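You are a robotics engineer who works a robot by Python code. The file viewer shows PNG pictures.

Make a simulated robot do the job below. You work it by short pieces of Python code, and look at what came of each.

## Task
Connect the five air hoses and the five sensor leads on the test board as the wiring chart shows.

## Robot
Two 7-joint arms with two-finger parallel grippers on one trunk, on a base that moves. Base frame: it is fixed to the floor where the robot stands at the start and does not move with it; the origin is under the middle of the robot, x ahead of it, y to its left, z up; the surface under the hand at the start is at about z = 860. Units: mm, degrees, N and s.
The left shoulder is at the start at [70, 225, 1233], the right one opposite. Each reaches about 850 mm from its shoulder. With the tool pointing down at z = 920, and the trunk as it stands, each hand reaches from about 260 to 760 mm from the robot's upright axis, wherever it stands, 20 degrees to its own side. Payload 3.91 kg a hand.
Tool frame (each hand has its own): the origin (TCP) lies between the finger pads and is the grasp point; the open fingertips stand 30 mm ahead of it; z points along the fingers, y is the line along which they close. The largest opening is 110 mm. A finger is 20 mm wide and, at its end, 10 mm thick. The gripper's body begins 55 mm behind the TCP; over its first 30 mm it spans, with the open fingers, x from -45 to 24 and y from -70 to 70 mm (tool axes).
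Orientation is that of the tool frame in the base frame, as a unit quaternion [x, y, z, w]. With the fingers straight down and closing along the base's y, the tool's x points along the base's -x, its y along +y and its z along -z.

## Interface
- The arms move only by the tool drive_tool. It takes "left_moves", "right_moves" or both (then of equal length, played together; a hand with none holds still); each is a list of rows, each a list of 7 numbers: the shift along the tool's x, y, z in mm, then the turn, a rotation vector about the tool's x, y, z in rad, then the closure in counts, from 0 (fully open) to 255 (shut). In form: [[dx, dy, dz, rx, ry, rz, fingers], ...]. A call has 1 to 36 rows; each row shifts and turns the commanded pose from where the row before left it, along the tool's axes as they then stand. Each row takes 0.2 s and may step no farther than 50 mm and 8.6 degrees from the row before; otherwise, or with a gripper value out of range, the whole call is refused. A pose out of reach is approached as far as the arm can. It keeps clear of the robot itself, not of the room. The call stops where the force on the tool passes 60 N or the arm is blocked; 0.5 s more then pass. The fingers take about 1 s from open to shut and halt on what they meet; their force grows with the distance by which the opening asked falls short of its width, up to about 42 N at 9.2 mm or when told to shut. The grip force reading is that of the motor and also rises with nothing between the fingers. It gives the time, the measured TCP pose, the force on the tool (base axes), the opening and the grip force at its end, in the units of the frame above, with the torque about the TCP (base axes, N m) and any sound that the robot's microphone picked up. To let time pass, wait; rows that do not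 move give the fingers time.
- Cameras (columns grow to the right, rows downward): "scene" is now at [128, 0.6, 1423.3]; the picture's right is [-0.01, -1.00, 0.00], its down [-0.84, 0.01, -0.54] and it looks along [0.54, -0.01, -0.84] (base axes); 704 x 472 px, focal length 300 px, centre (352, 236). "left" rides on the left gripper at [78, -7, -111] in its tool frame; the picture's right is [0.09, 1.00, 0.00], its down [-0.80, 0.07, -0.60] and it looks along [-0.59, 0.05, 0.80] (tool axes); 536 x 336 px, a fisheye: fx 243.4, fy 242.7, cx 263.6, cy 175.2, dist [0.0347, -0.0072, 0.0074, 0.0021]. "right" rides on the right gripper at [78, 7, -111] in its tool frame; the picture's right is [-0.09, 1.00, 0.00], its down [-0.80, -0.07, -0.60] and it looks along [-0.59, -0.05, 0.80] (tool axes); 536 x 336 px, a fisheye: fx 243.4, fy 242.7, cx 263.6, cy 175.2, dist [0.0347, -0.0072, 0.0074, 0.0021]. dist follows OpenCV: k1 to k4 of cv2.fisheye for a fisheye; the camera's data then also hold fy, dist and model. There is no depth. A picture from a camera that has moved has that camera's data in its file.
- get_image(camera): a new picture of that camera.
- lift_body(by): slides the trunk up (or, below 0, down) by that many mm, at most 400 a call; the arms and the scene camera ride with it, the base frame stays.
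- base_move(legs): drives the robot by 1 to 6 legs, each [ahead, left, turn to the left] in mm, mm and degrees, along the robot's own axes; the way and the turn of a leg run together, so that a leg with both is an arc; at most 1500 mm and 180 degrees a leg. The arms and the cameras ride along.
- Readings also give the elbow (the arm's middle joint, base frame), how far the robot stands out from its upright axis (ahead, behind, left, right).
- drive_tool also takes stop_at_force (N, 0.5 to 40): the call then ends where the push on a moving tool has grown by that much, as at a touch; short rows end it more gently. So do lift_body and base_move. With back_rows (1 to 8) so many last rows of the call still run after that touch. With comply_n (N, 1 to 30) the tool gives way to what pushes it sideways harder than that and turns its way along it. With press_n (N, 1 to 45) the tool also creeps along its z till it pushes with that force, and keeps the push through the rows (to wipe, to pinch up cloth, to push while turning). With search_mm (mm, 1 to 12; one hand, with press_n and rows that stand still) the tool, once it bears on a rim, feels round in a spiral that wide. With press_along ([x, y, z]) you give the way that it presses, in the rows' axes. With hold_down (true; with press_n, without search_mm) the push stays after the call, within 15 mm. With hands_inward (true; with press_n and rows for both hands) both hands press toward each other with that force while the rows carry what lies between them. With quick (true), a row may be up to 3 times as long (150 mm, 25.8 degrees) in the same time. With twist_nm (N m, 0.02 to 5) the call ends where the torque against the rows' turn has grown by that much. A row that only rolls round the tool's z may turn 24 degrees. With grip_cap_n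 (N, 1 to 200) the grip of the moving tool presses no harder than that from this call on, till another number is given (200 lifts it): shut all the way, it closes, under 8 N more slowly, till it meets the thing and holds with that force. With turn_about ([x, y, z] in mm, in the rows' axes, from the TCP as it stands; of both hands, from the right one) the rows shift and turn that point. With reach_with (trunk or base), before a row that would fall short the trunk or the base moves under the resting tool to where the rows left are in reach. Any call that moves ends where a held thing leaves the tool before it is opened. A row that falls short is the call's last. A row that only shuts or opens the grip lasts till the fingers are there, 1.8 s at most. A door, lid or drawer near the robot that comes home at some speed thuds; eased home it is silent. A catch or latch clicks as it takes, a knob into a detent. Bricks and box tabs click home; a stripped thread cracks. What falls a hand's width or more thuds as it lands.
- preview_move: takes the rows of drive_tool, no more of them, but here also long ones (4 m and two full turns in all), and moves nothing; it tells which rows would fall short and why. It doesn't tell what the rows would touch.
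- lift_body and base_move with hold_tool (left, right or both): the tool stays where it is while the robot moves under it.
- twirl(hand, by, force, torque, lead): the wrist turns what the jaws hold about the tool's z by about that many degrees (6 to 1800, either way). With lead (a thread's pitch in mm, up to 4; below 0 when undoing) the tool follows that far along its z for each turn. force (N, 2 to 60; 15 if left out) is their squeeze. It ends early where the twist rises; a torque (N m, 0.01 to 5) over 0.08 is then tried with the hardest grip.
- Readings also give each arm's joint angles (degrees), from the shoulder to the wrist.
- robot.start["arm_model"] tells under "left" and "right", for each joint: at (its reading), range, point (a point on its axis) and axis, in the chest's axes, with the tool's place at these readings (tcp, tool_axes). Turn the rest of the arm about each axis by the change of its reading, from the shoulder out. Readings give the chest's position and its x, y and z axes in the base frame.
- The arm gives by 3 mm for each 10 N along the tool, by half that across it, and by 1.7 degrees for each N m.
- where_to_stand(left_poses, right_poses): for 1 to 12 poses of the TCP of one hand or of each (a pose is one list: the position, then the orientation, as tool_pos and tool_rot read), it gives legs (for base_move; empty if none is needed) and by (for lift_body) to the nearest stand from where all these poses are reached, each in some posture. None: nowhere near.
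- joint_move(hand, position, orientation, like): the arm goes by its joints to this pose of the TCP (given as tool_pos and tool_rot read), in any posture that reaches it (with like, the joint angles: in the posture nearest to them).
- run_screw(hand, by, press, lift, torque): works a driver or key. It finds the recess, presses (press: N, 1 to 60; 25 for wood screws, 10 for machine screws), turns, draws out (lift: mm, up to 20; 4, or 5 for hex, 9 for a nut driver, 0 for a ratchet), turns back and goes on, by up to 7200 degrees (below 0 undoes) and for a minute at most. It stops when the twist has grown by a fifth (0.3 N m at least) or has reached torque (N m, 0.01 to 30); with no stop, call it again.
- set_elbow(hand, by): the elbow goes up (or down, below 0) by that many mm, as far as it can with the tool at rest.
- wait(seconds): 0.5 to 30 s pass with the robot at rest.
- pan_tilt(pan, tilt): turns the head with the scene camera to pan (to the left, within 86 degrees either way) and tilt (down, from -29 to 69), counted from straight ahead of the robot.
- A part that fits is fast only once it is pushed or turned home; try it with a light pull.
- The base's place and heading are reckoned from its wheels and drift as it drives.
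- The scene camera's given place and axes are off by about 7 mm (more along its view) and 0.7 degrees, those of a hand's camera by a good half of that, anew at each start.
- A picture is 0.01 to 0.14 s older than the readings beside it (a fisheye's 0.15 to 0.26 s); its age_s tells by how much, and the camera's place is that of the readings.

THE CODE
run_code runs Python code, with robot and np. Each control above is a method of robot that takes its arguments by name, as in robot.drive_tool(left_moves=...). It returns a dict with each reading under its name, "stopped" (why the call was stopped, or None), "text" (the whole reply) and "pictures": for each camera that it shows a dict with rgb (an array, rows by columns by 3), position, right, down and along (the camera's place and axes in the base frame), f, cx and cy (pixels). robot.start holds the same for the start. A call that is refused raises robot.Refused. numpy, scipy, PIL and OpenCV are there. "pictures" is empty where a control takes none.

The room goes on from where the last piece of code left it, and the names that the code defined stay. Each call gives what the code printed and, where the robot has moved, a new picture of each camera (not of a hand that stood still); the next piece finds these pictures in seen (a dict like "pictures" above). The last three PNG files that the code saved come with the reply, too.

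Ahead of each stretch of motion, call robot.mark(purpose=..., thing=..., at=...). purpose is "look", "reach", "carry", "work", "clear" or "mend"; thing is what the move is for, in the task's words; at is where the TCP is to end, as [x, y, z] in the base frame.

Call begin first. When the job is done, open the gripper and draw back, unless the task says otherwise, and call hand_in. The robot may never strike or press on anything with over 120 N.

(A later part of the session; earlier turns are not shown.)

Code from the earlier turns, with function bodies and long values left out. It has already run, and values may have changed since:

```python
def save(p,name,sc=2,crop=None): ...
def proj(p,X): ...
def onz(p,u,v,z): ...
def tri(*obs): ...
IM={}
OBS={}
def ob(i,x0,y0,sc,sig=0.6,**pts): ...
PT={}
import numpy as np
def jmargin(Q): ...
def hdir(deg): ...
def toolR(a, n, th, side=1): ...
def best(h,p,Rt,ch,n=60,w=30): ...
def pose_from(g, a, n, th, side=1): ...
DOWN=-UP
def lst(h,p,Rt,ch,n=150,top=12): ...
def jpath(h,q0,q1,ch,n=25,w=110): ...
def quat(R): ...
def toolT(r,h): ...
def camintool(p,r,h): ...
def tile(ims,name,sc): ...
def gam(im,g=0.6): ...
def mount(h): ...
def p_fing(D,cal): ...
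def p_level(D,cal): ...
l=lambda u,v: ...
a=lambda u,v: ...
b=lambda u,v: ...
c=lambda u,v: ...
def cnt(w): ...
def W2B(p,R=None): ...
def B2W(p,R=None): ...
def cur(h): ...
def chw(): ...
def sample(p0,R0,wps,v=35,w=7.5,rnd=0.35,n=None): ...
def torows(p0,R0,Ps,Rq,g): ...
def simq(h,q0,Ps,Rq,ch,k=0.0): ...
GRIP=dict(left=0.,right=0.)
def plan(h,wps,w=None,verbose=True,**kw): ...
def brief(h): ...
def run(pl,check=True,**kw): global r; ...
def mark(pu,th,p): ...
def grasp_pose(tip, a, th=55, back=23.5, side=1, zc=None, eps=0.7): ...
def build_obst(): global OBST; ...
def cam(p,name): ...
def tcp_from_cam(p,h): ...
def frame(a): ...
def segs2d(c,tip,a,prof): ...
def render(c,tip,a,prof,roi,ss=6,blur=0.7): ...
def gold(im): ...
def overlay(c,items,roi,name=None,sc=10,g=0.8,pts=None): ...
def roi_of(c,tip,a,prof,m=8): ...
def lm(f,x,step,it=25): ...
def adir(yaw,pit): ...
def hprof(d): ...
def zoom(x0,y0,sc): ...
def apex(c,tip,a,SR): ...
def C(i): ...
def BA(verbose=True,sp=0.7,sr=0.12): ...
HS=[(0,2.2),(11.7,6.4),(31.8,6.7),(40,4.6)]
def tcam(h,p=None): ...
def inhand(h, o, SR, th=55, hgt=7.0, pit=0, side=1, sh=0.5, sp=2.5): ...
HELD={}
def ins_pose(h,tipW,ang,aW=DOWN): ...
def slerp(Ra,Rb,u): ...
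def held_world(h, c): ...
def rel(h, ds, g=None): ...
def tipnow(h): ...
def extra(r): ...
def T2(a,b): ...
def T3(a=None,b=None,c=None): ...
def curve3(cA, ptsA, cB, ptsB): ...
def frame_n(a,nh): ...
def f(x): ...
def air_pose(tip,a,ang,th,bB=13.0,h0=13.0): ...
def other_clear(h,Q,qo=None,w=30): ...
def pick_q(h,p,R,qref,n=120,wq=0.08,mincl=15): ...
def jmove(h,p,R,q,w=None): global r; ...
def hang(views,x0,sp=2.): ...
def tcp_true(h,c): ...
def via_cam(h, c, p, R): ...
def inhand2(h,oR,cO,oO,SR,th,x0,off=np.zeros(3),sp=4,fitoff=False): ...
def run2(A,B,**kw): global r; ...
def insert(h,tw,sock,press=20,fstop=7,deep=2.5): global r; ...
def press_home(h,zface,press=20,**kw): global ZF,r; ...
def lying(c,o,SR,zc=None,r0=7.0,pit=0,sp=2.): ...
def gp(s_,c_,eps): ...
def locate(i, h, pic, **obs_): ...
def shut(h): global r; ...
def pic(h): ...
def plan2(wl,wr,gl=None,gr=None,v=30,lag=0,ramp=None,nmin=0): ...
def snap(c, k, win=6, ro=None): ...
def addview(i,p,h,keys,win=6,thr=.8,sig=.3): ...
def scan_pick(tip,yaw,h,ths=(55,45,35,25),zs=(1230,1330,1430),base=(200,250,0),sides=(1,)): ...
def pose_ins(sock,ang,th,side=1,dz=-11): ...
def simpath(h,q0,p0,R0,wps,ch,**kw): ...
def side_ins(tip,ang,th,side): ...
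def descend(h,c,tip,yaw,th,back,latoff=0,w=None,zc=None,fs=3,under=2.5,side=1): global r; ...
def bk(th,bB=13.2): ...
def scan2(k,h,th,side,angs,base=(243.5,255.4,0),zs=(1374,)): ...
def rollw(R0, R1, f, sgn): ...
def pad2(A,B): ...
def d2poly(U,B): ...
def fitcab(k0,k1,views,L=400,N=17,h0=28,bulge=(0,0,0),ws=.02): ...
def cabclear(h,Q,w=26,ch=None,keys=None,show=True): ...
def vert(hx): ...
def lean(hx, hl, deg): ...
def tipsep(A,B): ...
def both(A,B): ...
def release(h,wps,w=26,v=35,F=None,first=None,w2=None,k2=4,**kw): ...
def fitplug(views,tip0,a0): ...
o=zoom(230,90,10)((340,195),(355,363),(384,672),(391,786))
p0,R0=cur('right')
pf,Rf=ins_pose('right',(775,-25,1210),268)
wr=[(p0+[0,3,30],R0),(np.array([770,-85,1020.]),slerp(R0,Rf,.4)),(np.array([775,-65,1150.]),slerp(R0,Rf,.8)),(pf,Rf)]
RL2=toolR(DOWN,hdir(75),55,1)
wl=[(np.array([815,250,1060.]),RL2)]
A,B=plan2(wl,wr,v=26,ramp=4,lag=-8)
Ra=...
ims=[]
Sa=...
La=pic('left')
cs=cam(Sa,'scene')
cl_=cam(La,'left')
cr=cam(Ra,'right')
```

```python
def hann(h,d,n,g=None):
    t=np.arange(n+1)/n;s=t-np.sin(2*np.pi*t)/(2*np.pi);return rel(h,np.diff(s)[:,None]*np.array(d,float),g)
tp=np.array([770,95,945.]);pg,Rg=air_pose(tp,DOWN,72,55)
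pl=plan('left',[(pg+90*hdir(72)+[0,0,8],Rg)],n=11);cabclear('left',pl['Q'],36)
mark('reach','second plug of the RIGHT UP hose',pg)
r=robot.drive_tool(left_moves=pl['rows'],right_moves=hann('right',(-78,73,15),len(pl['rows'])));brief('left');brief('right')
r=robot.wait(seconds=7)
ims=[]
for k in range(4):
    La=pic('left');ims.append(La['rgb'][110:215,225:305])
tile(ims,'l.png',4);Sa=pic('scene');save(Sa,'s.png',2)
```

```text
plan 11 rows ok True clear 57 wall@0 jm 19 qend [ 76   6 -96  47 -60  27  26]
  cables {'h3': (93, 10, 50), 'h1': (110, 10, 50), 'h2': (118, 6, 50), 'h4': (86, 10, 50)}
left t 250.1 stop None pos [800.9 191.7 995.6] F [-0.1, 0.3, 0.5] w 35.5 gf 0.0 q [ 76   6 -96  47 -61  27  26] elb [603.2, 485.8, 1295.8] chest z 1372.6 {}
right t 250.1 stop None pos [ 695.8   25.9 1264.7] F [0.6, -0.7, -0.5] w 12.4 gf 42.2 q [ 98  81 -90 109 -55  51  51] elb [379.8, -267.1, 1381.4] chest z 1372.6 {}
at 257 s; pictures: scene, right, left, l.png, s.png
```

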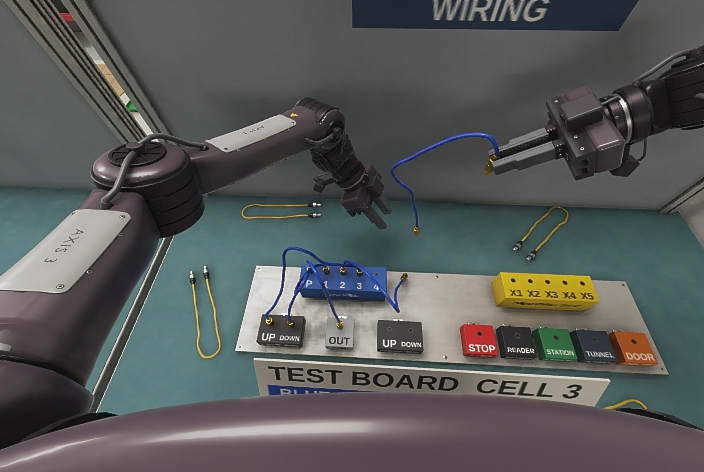

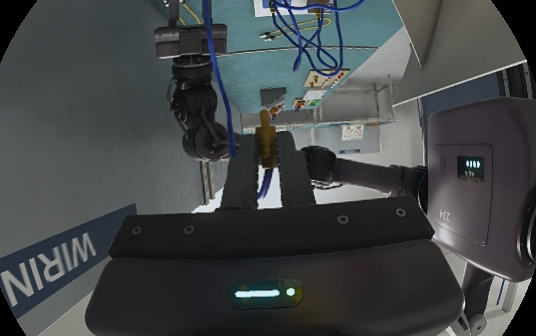

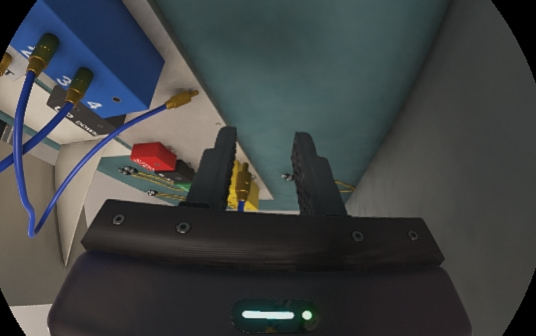

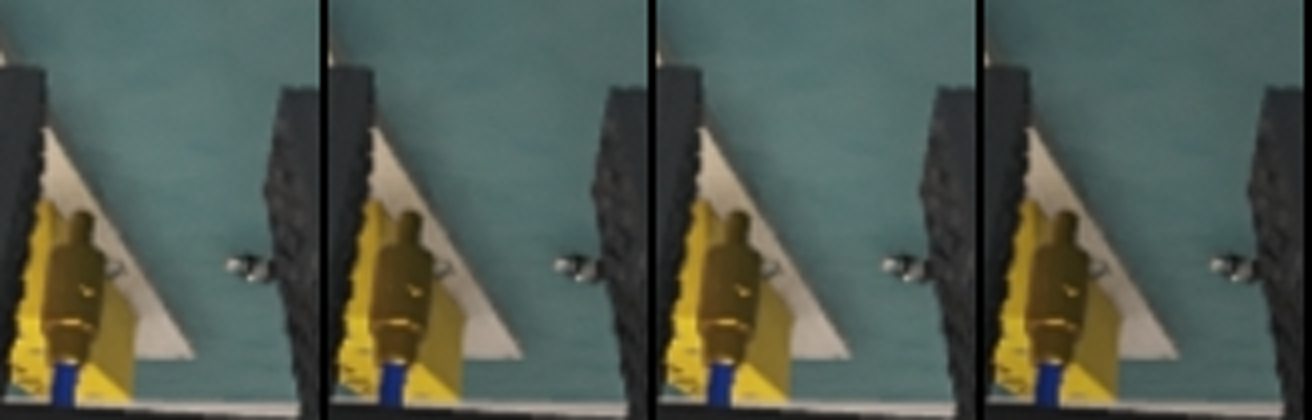

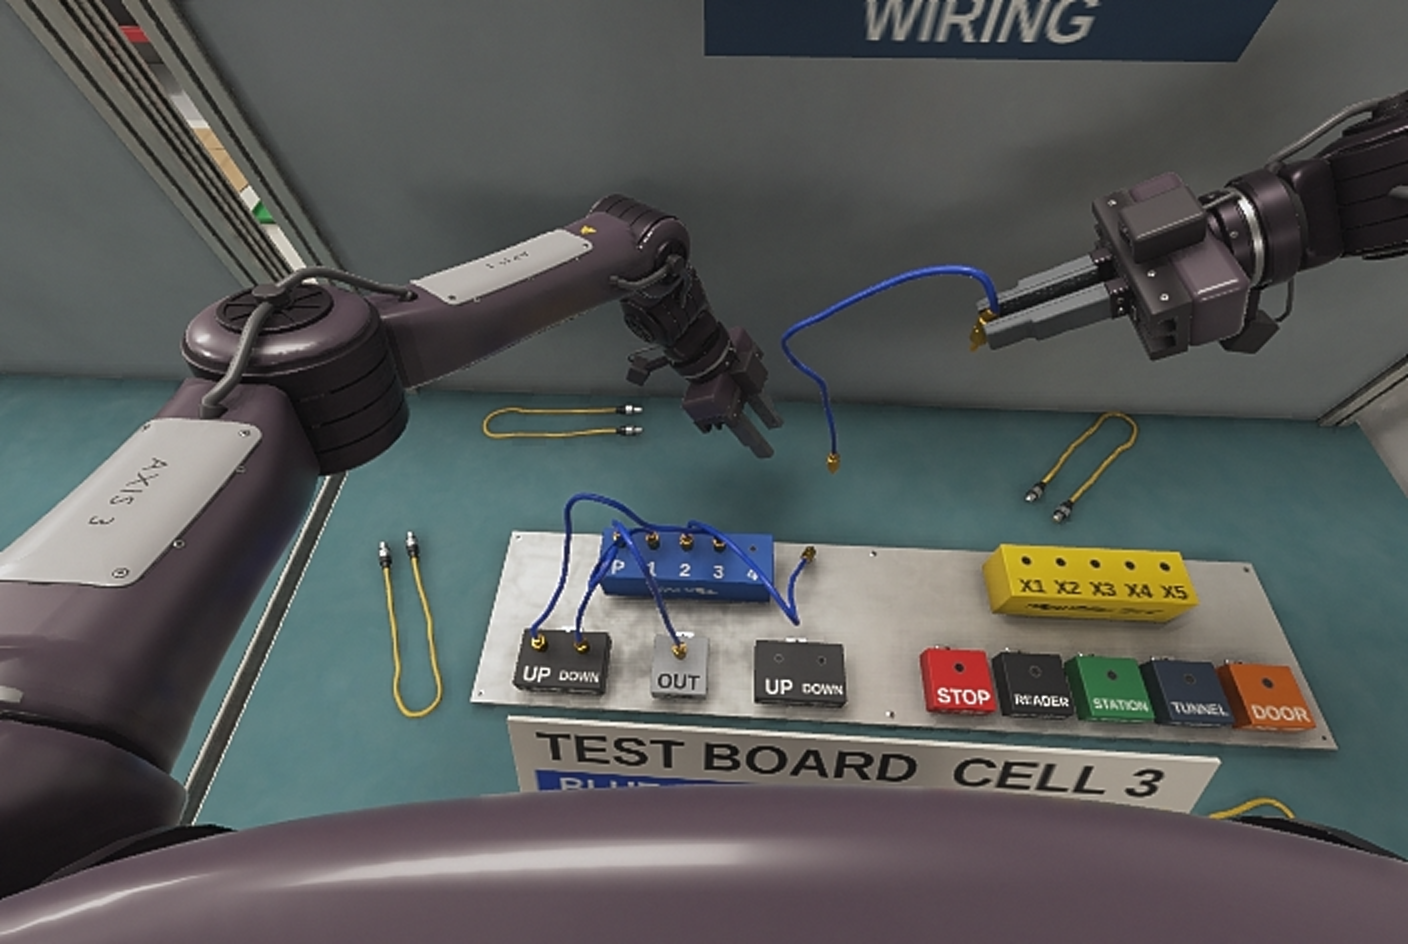

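```python
save(La,'l.png',14,(222,152,268,212));save(Sa,'s.png',14,(398,210,436,246))
addview('l37',La,'left',['V4','STOP'],win=5)
```

```text
l37 V4 [0.4, 0.3] q22.3; STOP [0.1, 0.1] q1.6
at 257 s; pictures: l.png, s.png
```

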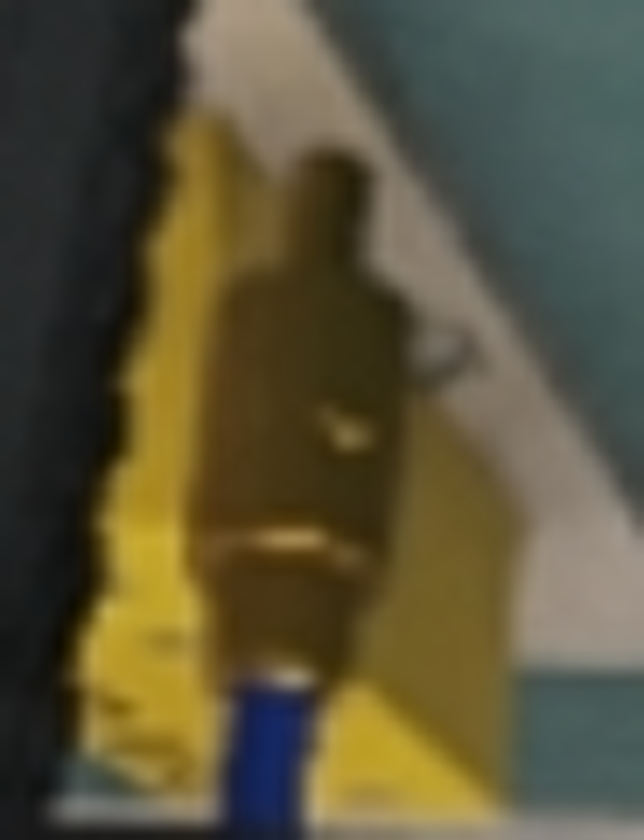

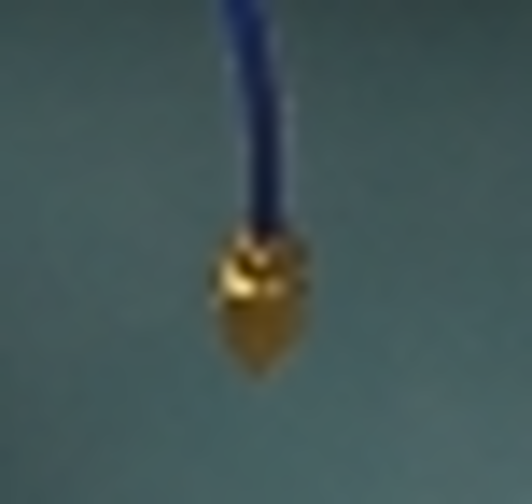

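```python
cl_=C('l37');cs=cam(Sa,'scene')
ol=zoom(222,152,14)((335,145),(317,268),(292,535),(277,668));os_=zoom(398,210,14)((258,380),(None,None),(None,None),(260,266))
tp,aa=hang([(cl_,ol,HS,.4),(cs,os_,HS,.7)],tp,sp=8);print(tp,aa)
pg,Rg=air_pose(tp,aa,72,55);pg,Rg=via_cam('left',cl_,pg,Rg)
pl=plan('left',[(pg+45*hdir(72),Rg),(pg,Rg)],v=20);cabclear('left',pl['Q'],36);print(other_clear('left',pl['Q']).min())
run(pl)
La=pic('left');save(La,'l.png',10,(220,100,310,205))
```

```text
[758.1 102.2 956.2  -2.1  -9.2] [-0.3  0.   0.6 -0.7 -0.3  0.4 -0.1  0.1  0.3  0.3  0.2 -0.8 -0.3 -1.2]
[758.1 102.2 956.2] [-0.  -0.2 -1. ]
plan 6 rows ok True clear 68 wall@0 jm 24 qend [ 70   4 -90  52 -54  25  29]
  cables {'h3': (72, 2, 50), 'h1': (106, 1, 50), 'h2': (108, 5, 78), 'h4': (69, 2, 50)}
190.38132776026643
left t 258.8 stop None pos [762.  120.3 996.7] F [0.0, 0.6, -1.0] w 35.5 gf 0.2 q [ 70   5 -89  53 -55  24  29] elb [597.4, 475.9, 1268.6] chest z 1372.6 {}
  err [-0.4  0.3  0.8] rot [ 0.3  0.  -0.3]
at 259 s; pictures: scene, left, l.png
```

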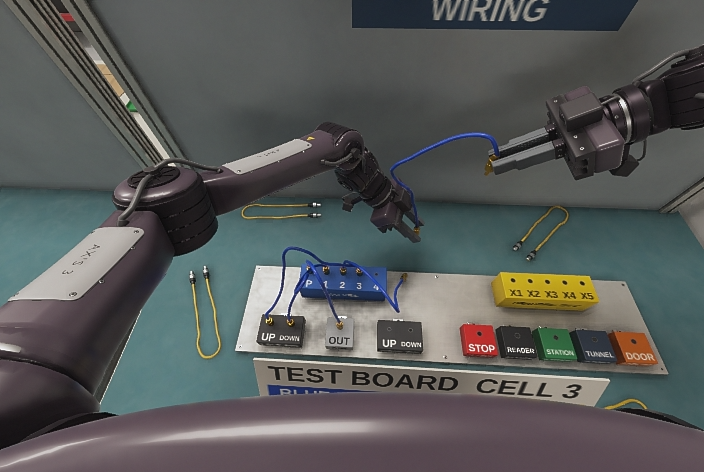

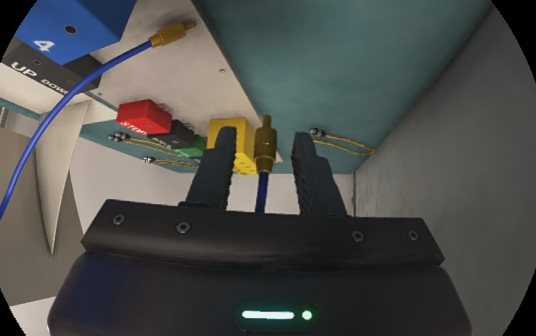

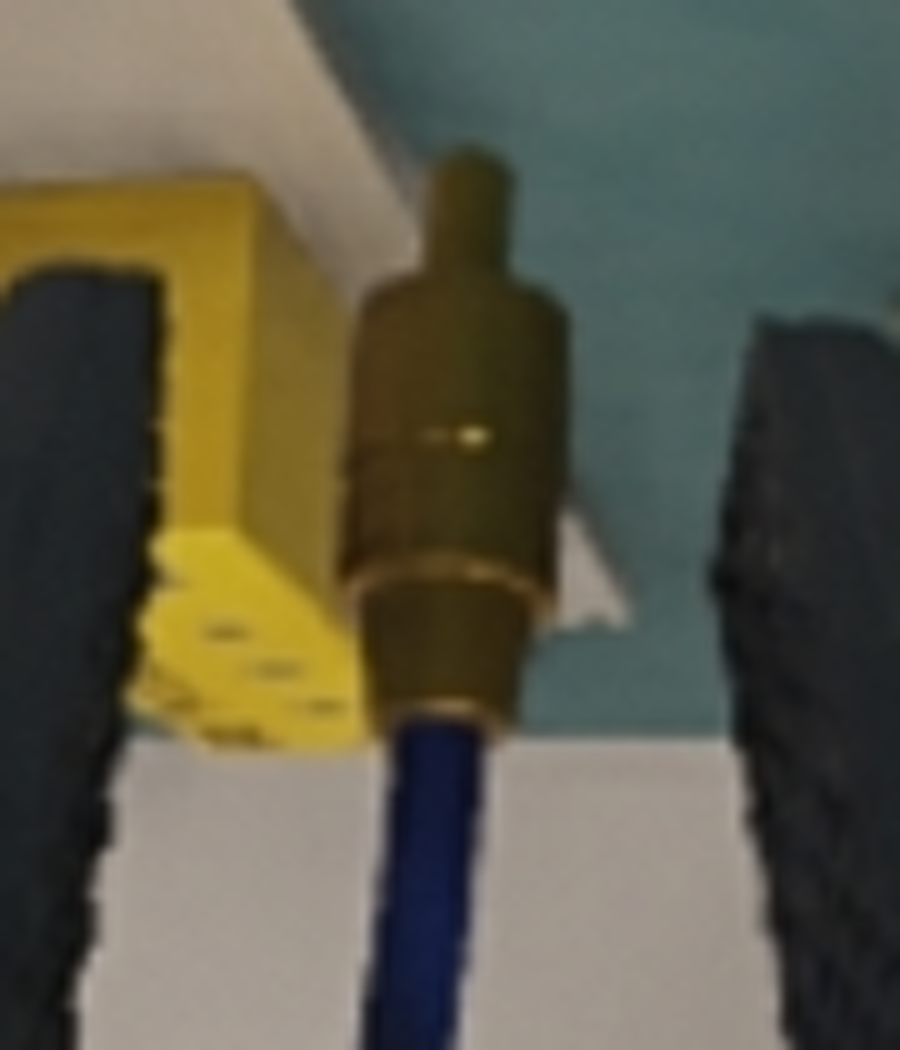

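```python
o=zoom(220,100,10)((471,144),(464,273),(448,562),(441,703))
t_,a_=inhand('left',o,HS,55,13,0,1,3);print(t_,a_)
ahead=(t_-np.array([-10,0,30.]))@a_;dz=np.clip(25.8-ahead,0,5);print(ahead,dz)
r=robot.drive_tool(left_moves=[[*(-a_*dz).tolist(),0,0,0,GRIP['left']],[0,0,0,0,0,0,255]]);GRIP['left']=255.;print(r['left_width'],r['left_gripper_force'])
La=pic('left');save(La,'l.png',10,(220,100,310,205))
```

```text
inhand [24.4  9.9 -0.5  0.1 -0. ] res [-0.1  0.7  0.  -1.3  0.1  0.  -0.1  0.6 -1.   0.  -0.5 -0. ]
[12.1  0.5 44.3] [0.6 0.  0.8]
24.422975981661246 1.377024018338755
12.5 41.8
at 260 s; pictures: scene, left, l.png
```

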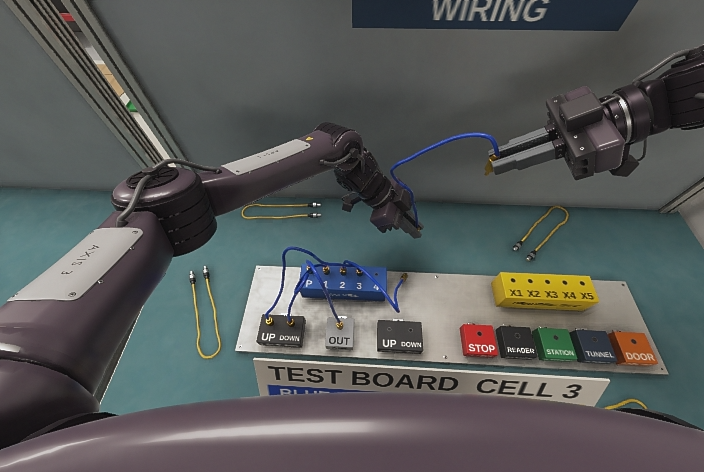

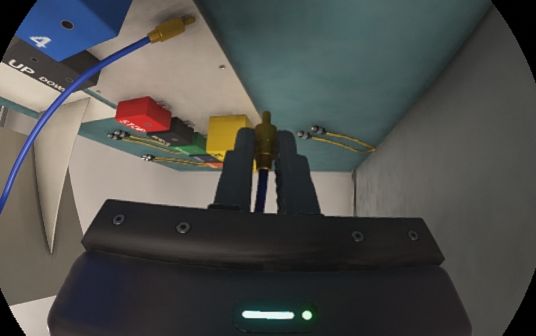

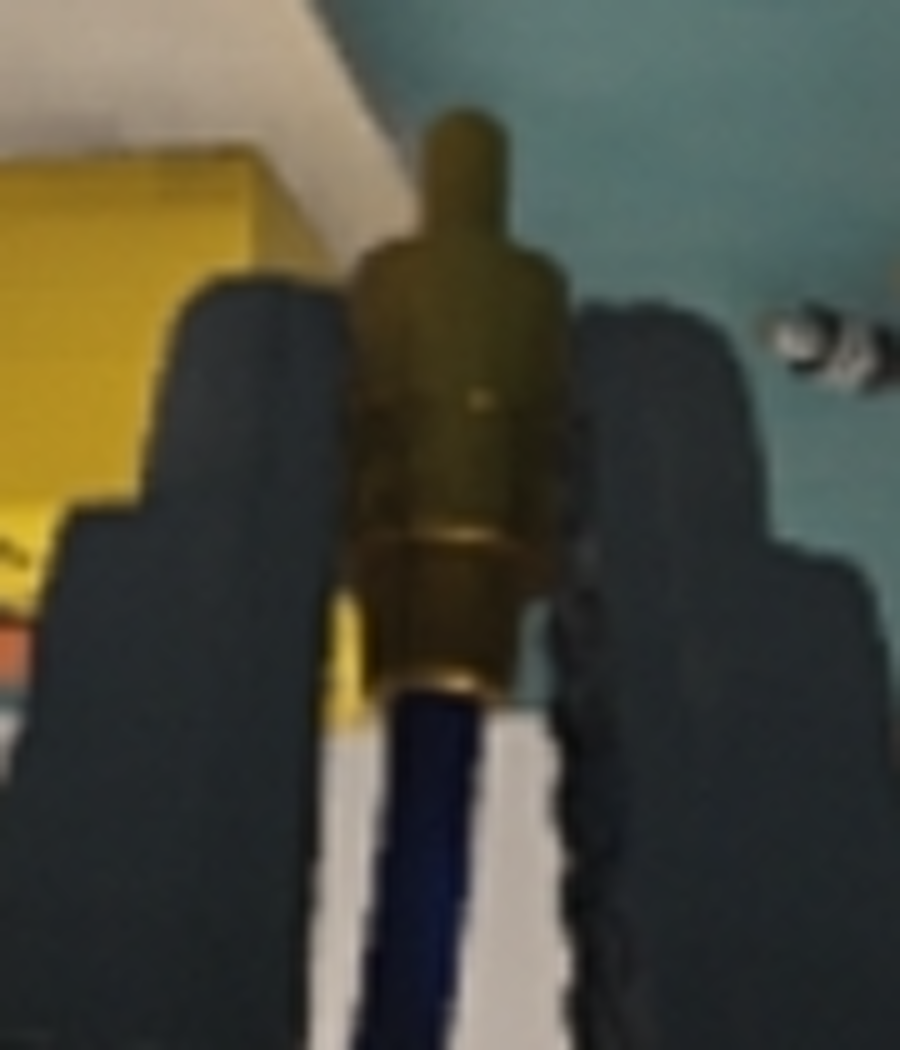

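```python
o=zoom(220,100,10)((469,106),(461,237),(447,533),(439,675))
HELD['left']=inhand('left',o,HS,55,11,0,1,2);print(HELD['left'])
hl,hr=30,295
wl=[ins_pose('left',(735,170,972),48),ins_pose('left',PT['V4']+[16,2,22],hl+2),ins_pose('left',PT['V4']+[0,0,7],hl)]
wr=[ins_pose('right',(625,55,1090),280),ins_pose('right',(580,122,955),293),ins_pose('right',PT['BU']+[4,-9,20],hr),ins_pose('right',PT['BU']+[0,0,7],hr)]
A,B=plan2(wl,wr,v=26,ramp=3,lag=-5);cabclear('left',A['Q'],13);cabclear('right',B['Q'],13);T=tipsep(A,B)
```

```text
inhand [26.2 11.  -0.2  2.2  0.2] res [-0.2  0.7  0.2 -0.8 -0.1 -0.1  0.   0.3 -0.   0.9 -0.2  0.1]
(array([14.7,  0.1, 44.7]), array([ 0.6, -0. ,  0.8]))
plan 13 rows ok True clear 84 man@12 jm 14 qend [  82    2 -112   56  -69   43   -5]
plan 18 rows ok True clear 38 board@17 jm 29 qend [  66   53 -111   98  -34   37   20]
between arms 48.0 17
  cables {'h3': (17, 17, 3), 'h1': (48, 17, 50), 'h2': (57, 17, 35), 'h4': (25, 17, 6)}
  cables {'h3': (93, 17, 20), 'h1': (167, 17, 20), 'h2': (93, 17, 0), 'h4': (16, 15, 2)}
  plug distance max 274 min 123
at 260 s; pictures: none, as the robot has not moved
```

```python
mark('carry','RIGHT UP hose to port 4 and RIGHT PIN UP',wr[-1][0])
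run2(A,B)
Ra=pic('right');La=pic('left');Sa=pic('scene')
addview('r38',Ra,'right',['BU','BD']);addview('l38',La,'left',['V4','BD','STOP'])
print(proj(C('r38'),PT['BU']),proj(C('l38'),PT['V4']))
save(Ra,'r.png',8,(205,60,325,180));save(La,'l.png',8,(205,60,325,180));save(Sa,'s.png',4,(255,170,505,370))
```

```text
left t 264.4 stop None pos [683.3 210.2 983.9] F [0.0, 0.3, -0.1] w 12.4 gf 42.2 q [  82    3 -112   58  -68   42   -3] elb [609.6, 472.1, 1322.9] chest z 1373.3 {}
  err [-1.7  1.1  0.2]
right t 264.4 stop None pos [565.7 153.2 947.8] F [0.1, 0.4, 0.4] w 12.4 gf 41.1 q [  67   53 -112   99  -32   38   20] elb [491.0, -204.5, 1290.8] chest z 1373.3 {}
  err [-0.1 -1.7 -0.7]
r38 BU [1.2, 3.4] q3.6; BD [1.5, 4.5] q4.7
l38 V4 [-0.2, -0.2] q3.2; BD [4.1, 0.7] q0.3; STOP [0.2, -0.3] q1.0
[262.2  97.1] [267.9 103.2]
at 264 s; pictures: scene, right, left, r.png, l.png, s.png
```

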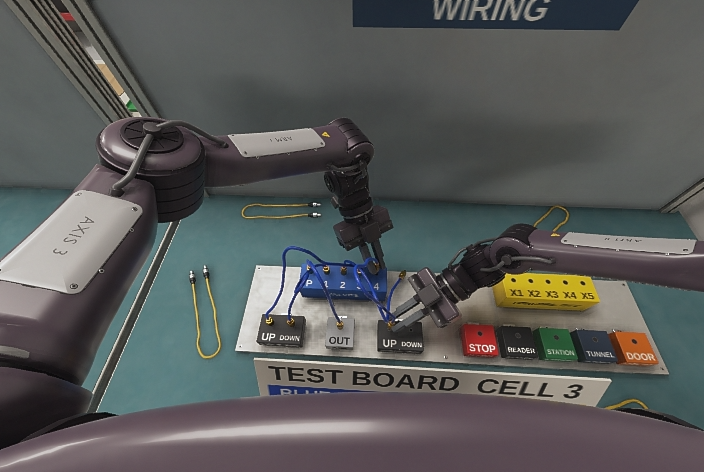

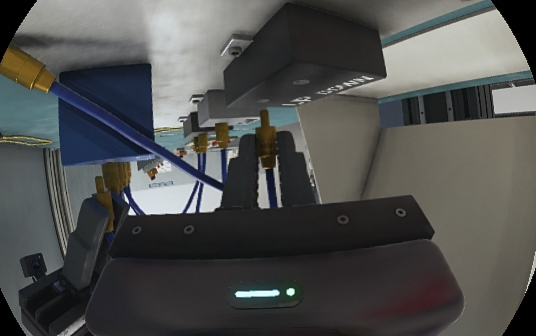

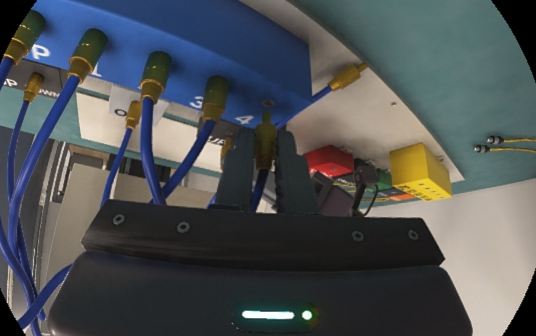

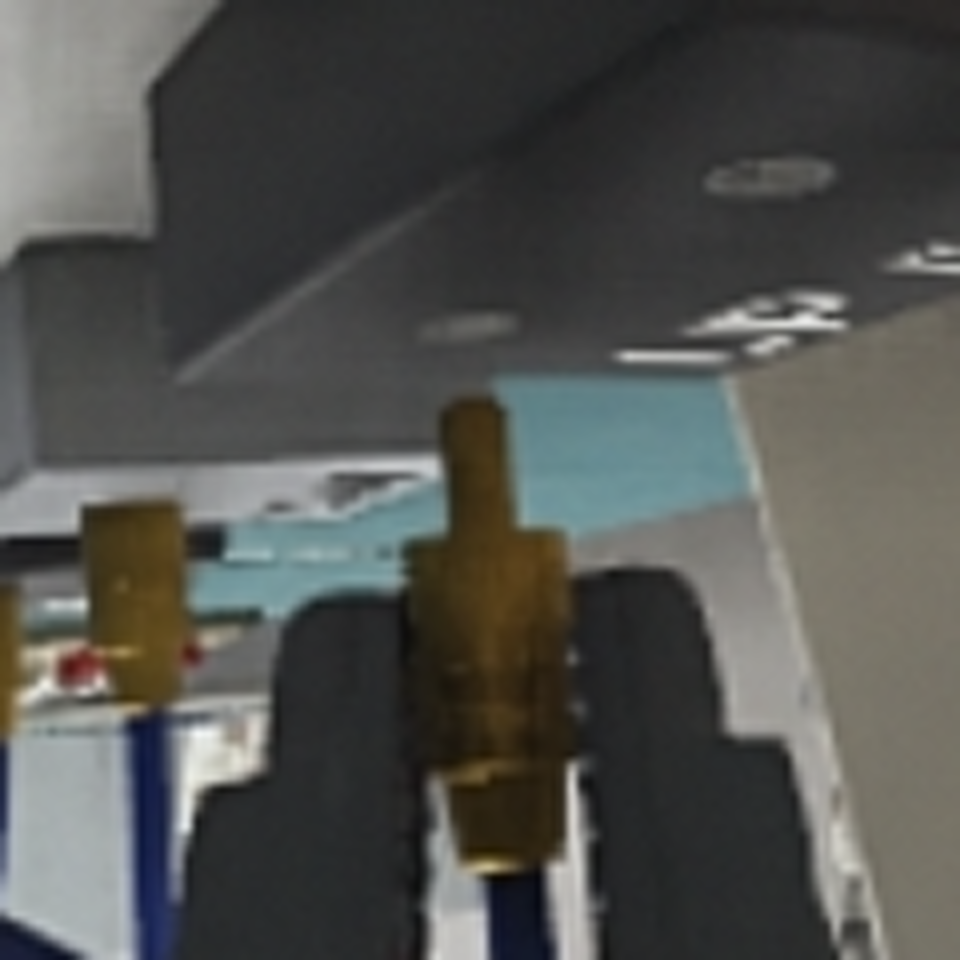

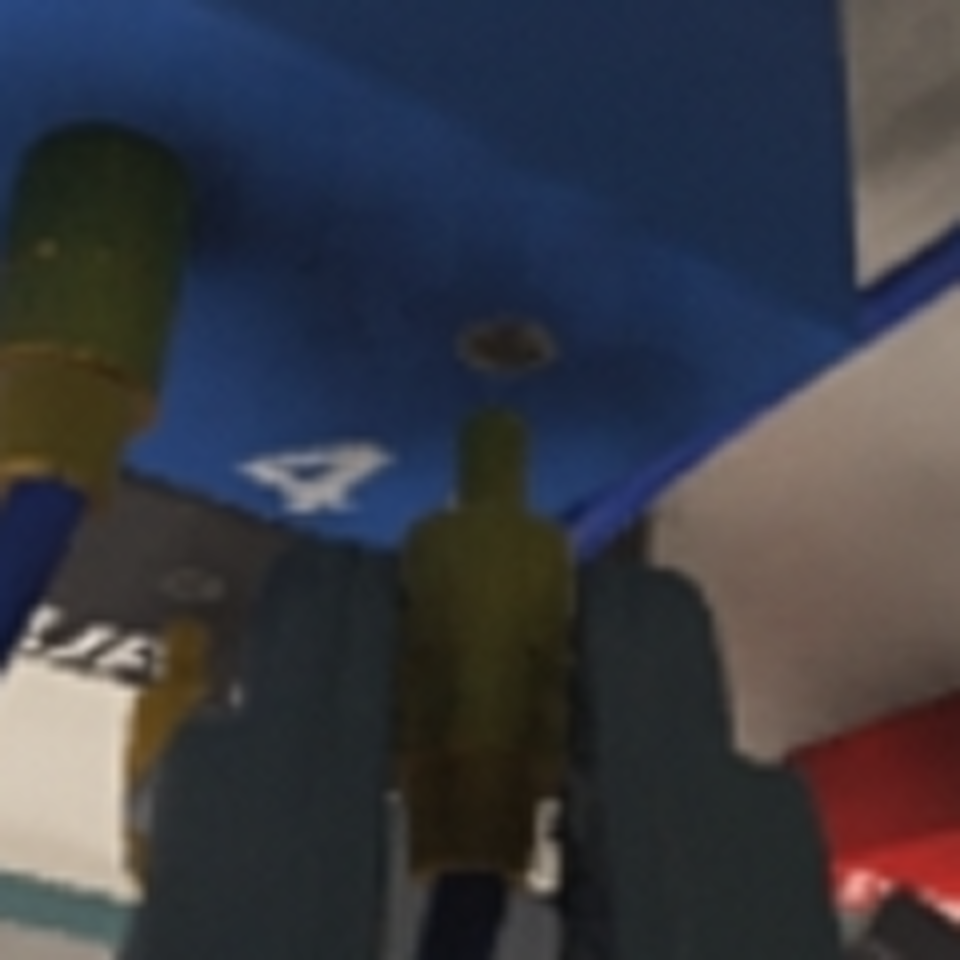

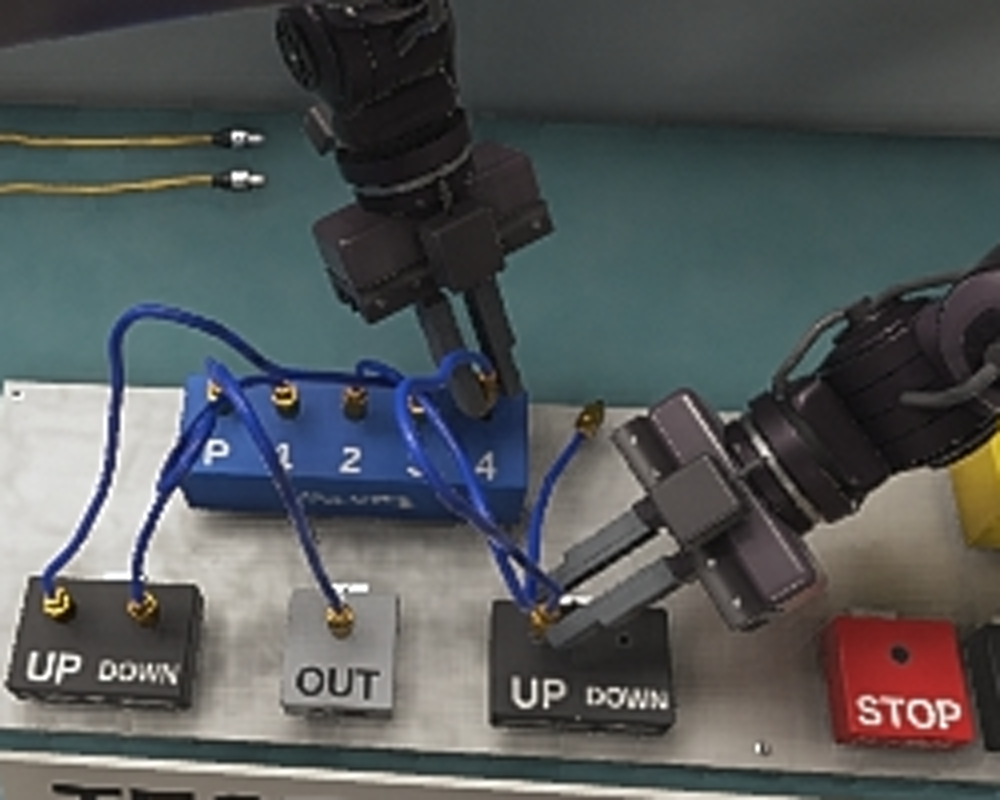

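```python
OBS.pop(('l38','STOP'),None)
ob('l38',205,60,8,sig=.35,BU=(192,585))
ob('r38',205,60,8,sig=.3,BU=(467,326),BD=(770,176))
BA(False,sp=1.5,sr=.25)
for h,i,k in(('right','r38','BU'),('left','l38','V4')):
    tw,aw=held_world(h,C(i));print(h,tw,aw,PT[k]-tw, 'reading',tipnow(h),{kk[1]:np.round(np.array(v[:2])-proj(C(i),PT[kk[1]]),1).tolist() for kk,v in OBS.items() if kk[0]==i})
z8=zoom(205,60,8)
o=z8((471,394),(484,535),(501,770),(509,872));print(o-apex(tcam('right'),*HELD['right'],HS))
o=z8((494,405),(487,507),(474,750),(468,868));print(o-apex(tcam('left'),*HELD['left'],HS))
X,e=tri((C('r38'),*z8((471,398))[0]),(C('l38'),*z8((187,626))[0]));print('right tip by two cameras',X,e,PT['BU']-X)
save(Ra,'r.png',12,(75,145,135,215))
```

```text
right [556.4 175.1 909. ] [-0.  0. -1.] [-1.   1.9 -6.9] reading [555.1 175.4 908.5] {'BU': [-0.0, -0.0], 'BD': [0.0, 0.1]}
left [672.  202.1 940. ] [ 0. -0. -1.] [-0.1 -0.8 -7.7] reading [670.3 202.4 939.4] {'V4': [-0.0, 0.0], 'BU': [0.0, -0.0]}
[[-0.1 -0.2]
 [ 0.   0.8]
 [-0.6 -0.7]
 [-0.6 -0.3]]
[[-0.1 -0.2]
 [-0.3  0. ]
 [-0.4  0.5]
 [-0.4  0.9]]
right tip by two cameras [555.6 177.1 908.6] [0.1, 0.1] [-0.2 -0.1 -6.4]
at 264 s; pictures: r.png
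```

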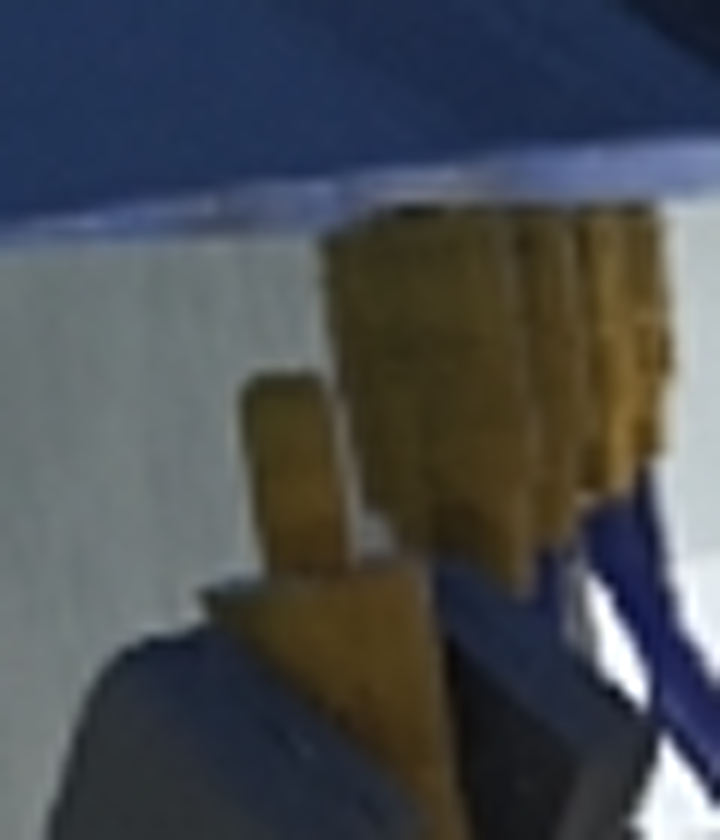

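```python
XL,e=tri((C('r38'),*zoom(75,145,12)((286,372))[0]),(C('l38'),*z8((494,416))[0]));print('left tip by two cameras',XL,e,PT['V4']-XL)
twr=.8*X+.2*held_world('right',C('r38'))[0];twl=held_world('left',C('l38'))[0]
if np.linalg.norm((XL-twl)[:2])<2.5: twl[:2]=(twl[:2]+XL[:2])/2
mark('work','push the hose plug into port 4',cur('left')[0]+[0,0,-19])
ok=insert('left',twl,PT['V4'])
if ok:
    mark('work','push the hose plug into RIGHT PIN UP',cur('right')[0]+[0,0,-19])
    ok=insert('right',twr,PT['BU'])
print(r['left_ft_force'],r['right_ft_force'])
Ra=pic('right');La=pic('left');Sa=pic('scene')
save(Ra,'r.png',8,(205,60,325,180));save(La,'l.png',8,(205,60,325,180));save(Sa,'s.png',8,(325,235,445,345))
```

```text
left tip by two cameras [673.9 203.5 941.1] [0.2, 0.2] [-2.  -2.2 -8.8]
depth 7.6 [-2.2, 0.7, 7.4] None 
pressed depth 13.3 [-3.9, 0.4, 17.1] HEARD snap None
depth 9.0 [-1.0, -0.1, -2.5] None stopped in row 11 (r
pressed depth 15.4 [-2.9, -3.6, 19.6] HEARD snap None
[-0.5, 0.8, 1.8] [-2.9, -3.6, 19.6]
at 272 s; pictures: scene, right, left, r.png, l.png, s.png
```

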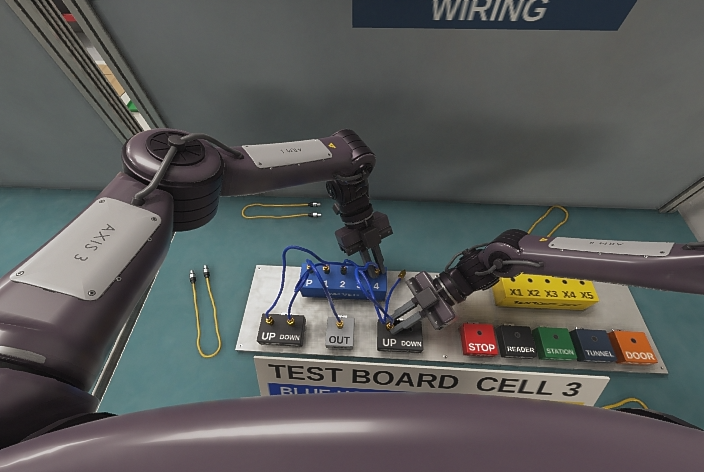

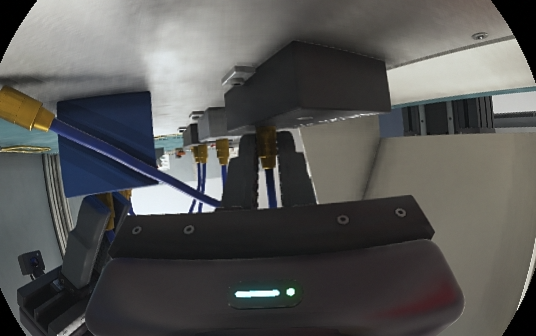

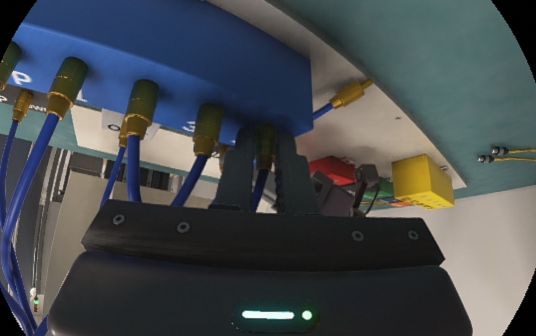

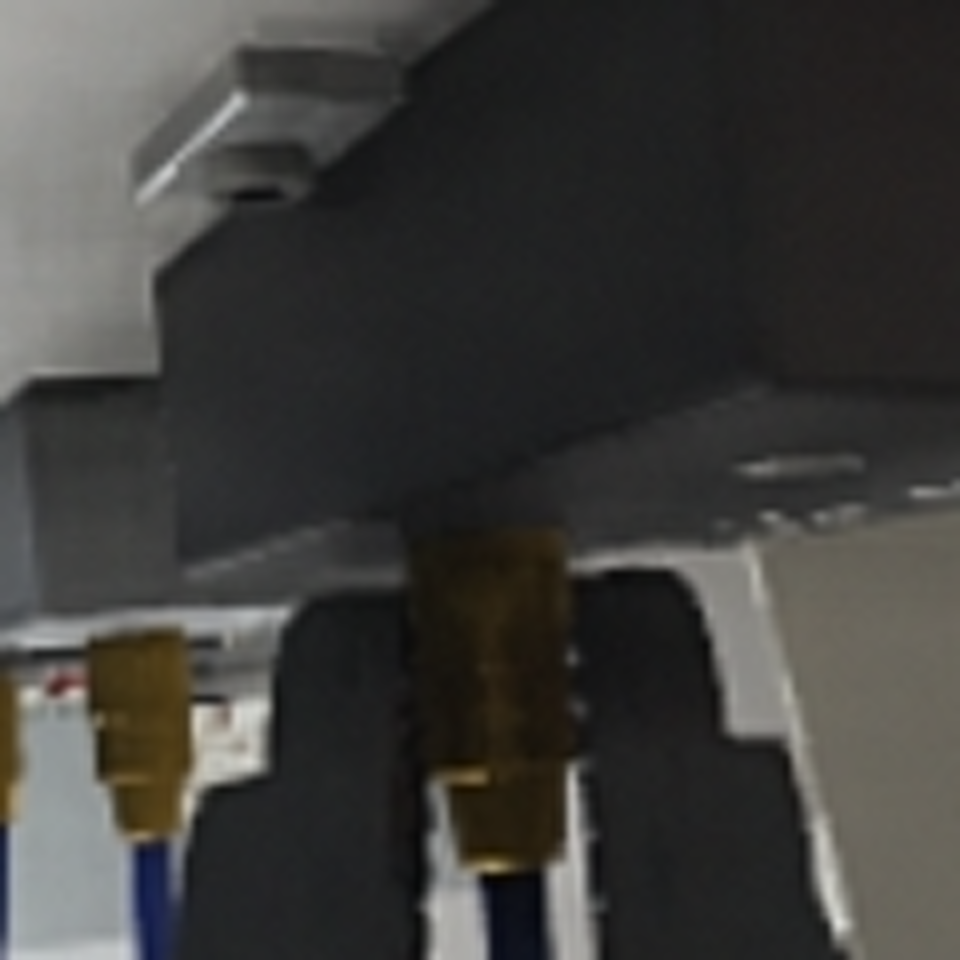

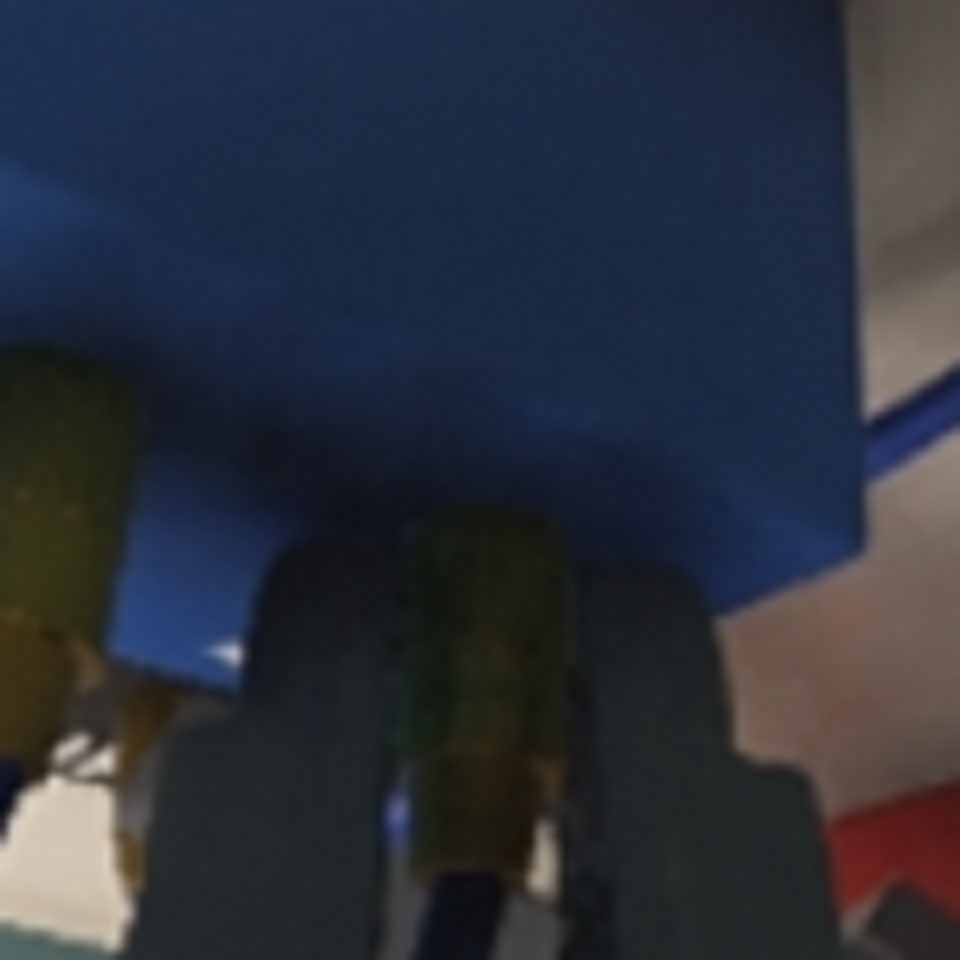

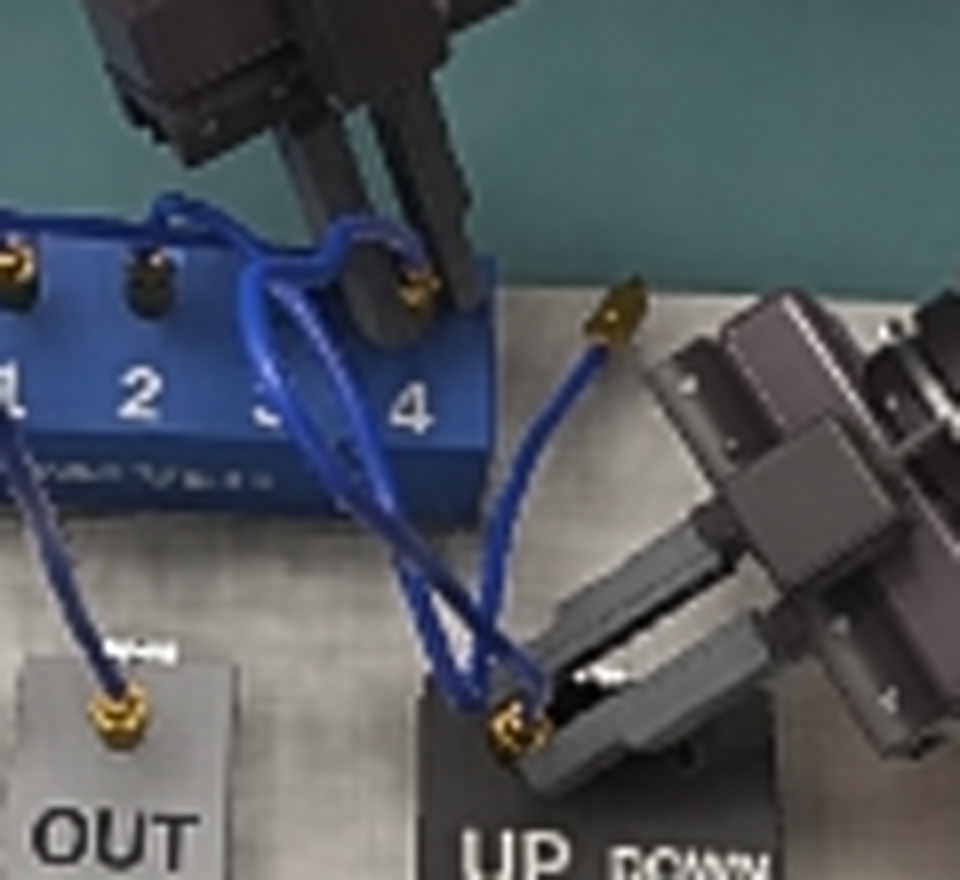

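```python
save(Ra,'r.png',8,(0,70,130,170));save(La,'l.png',12,(305,65,385,130))
Rb=IM['r38'][0];Lb=IM['l38'][0]
tile([Rb['rgb'][25:120,0:90],Lb['rgb'][50:145,300:380]],'s.png',7)
```

```text
at 272 s; pictures: r.png, l.png, s.png
```

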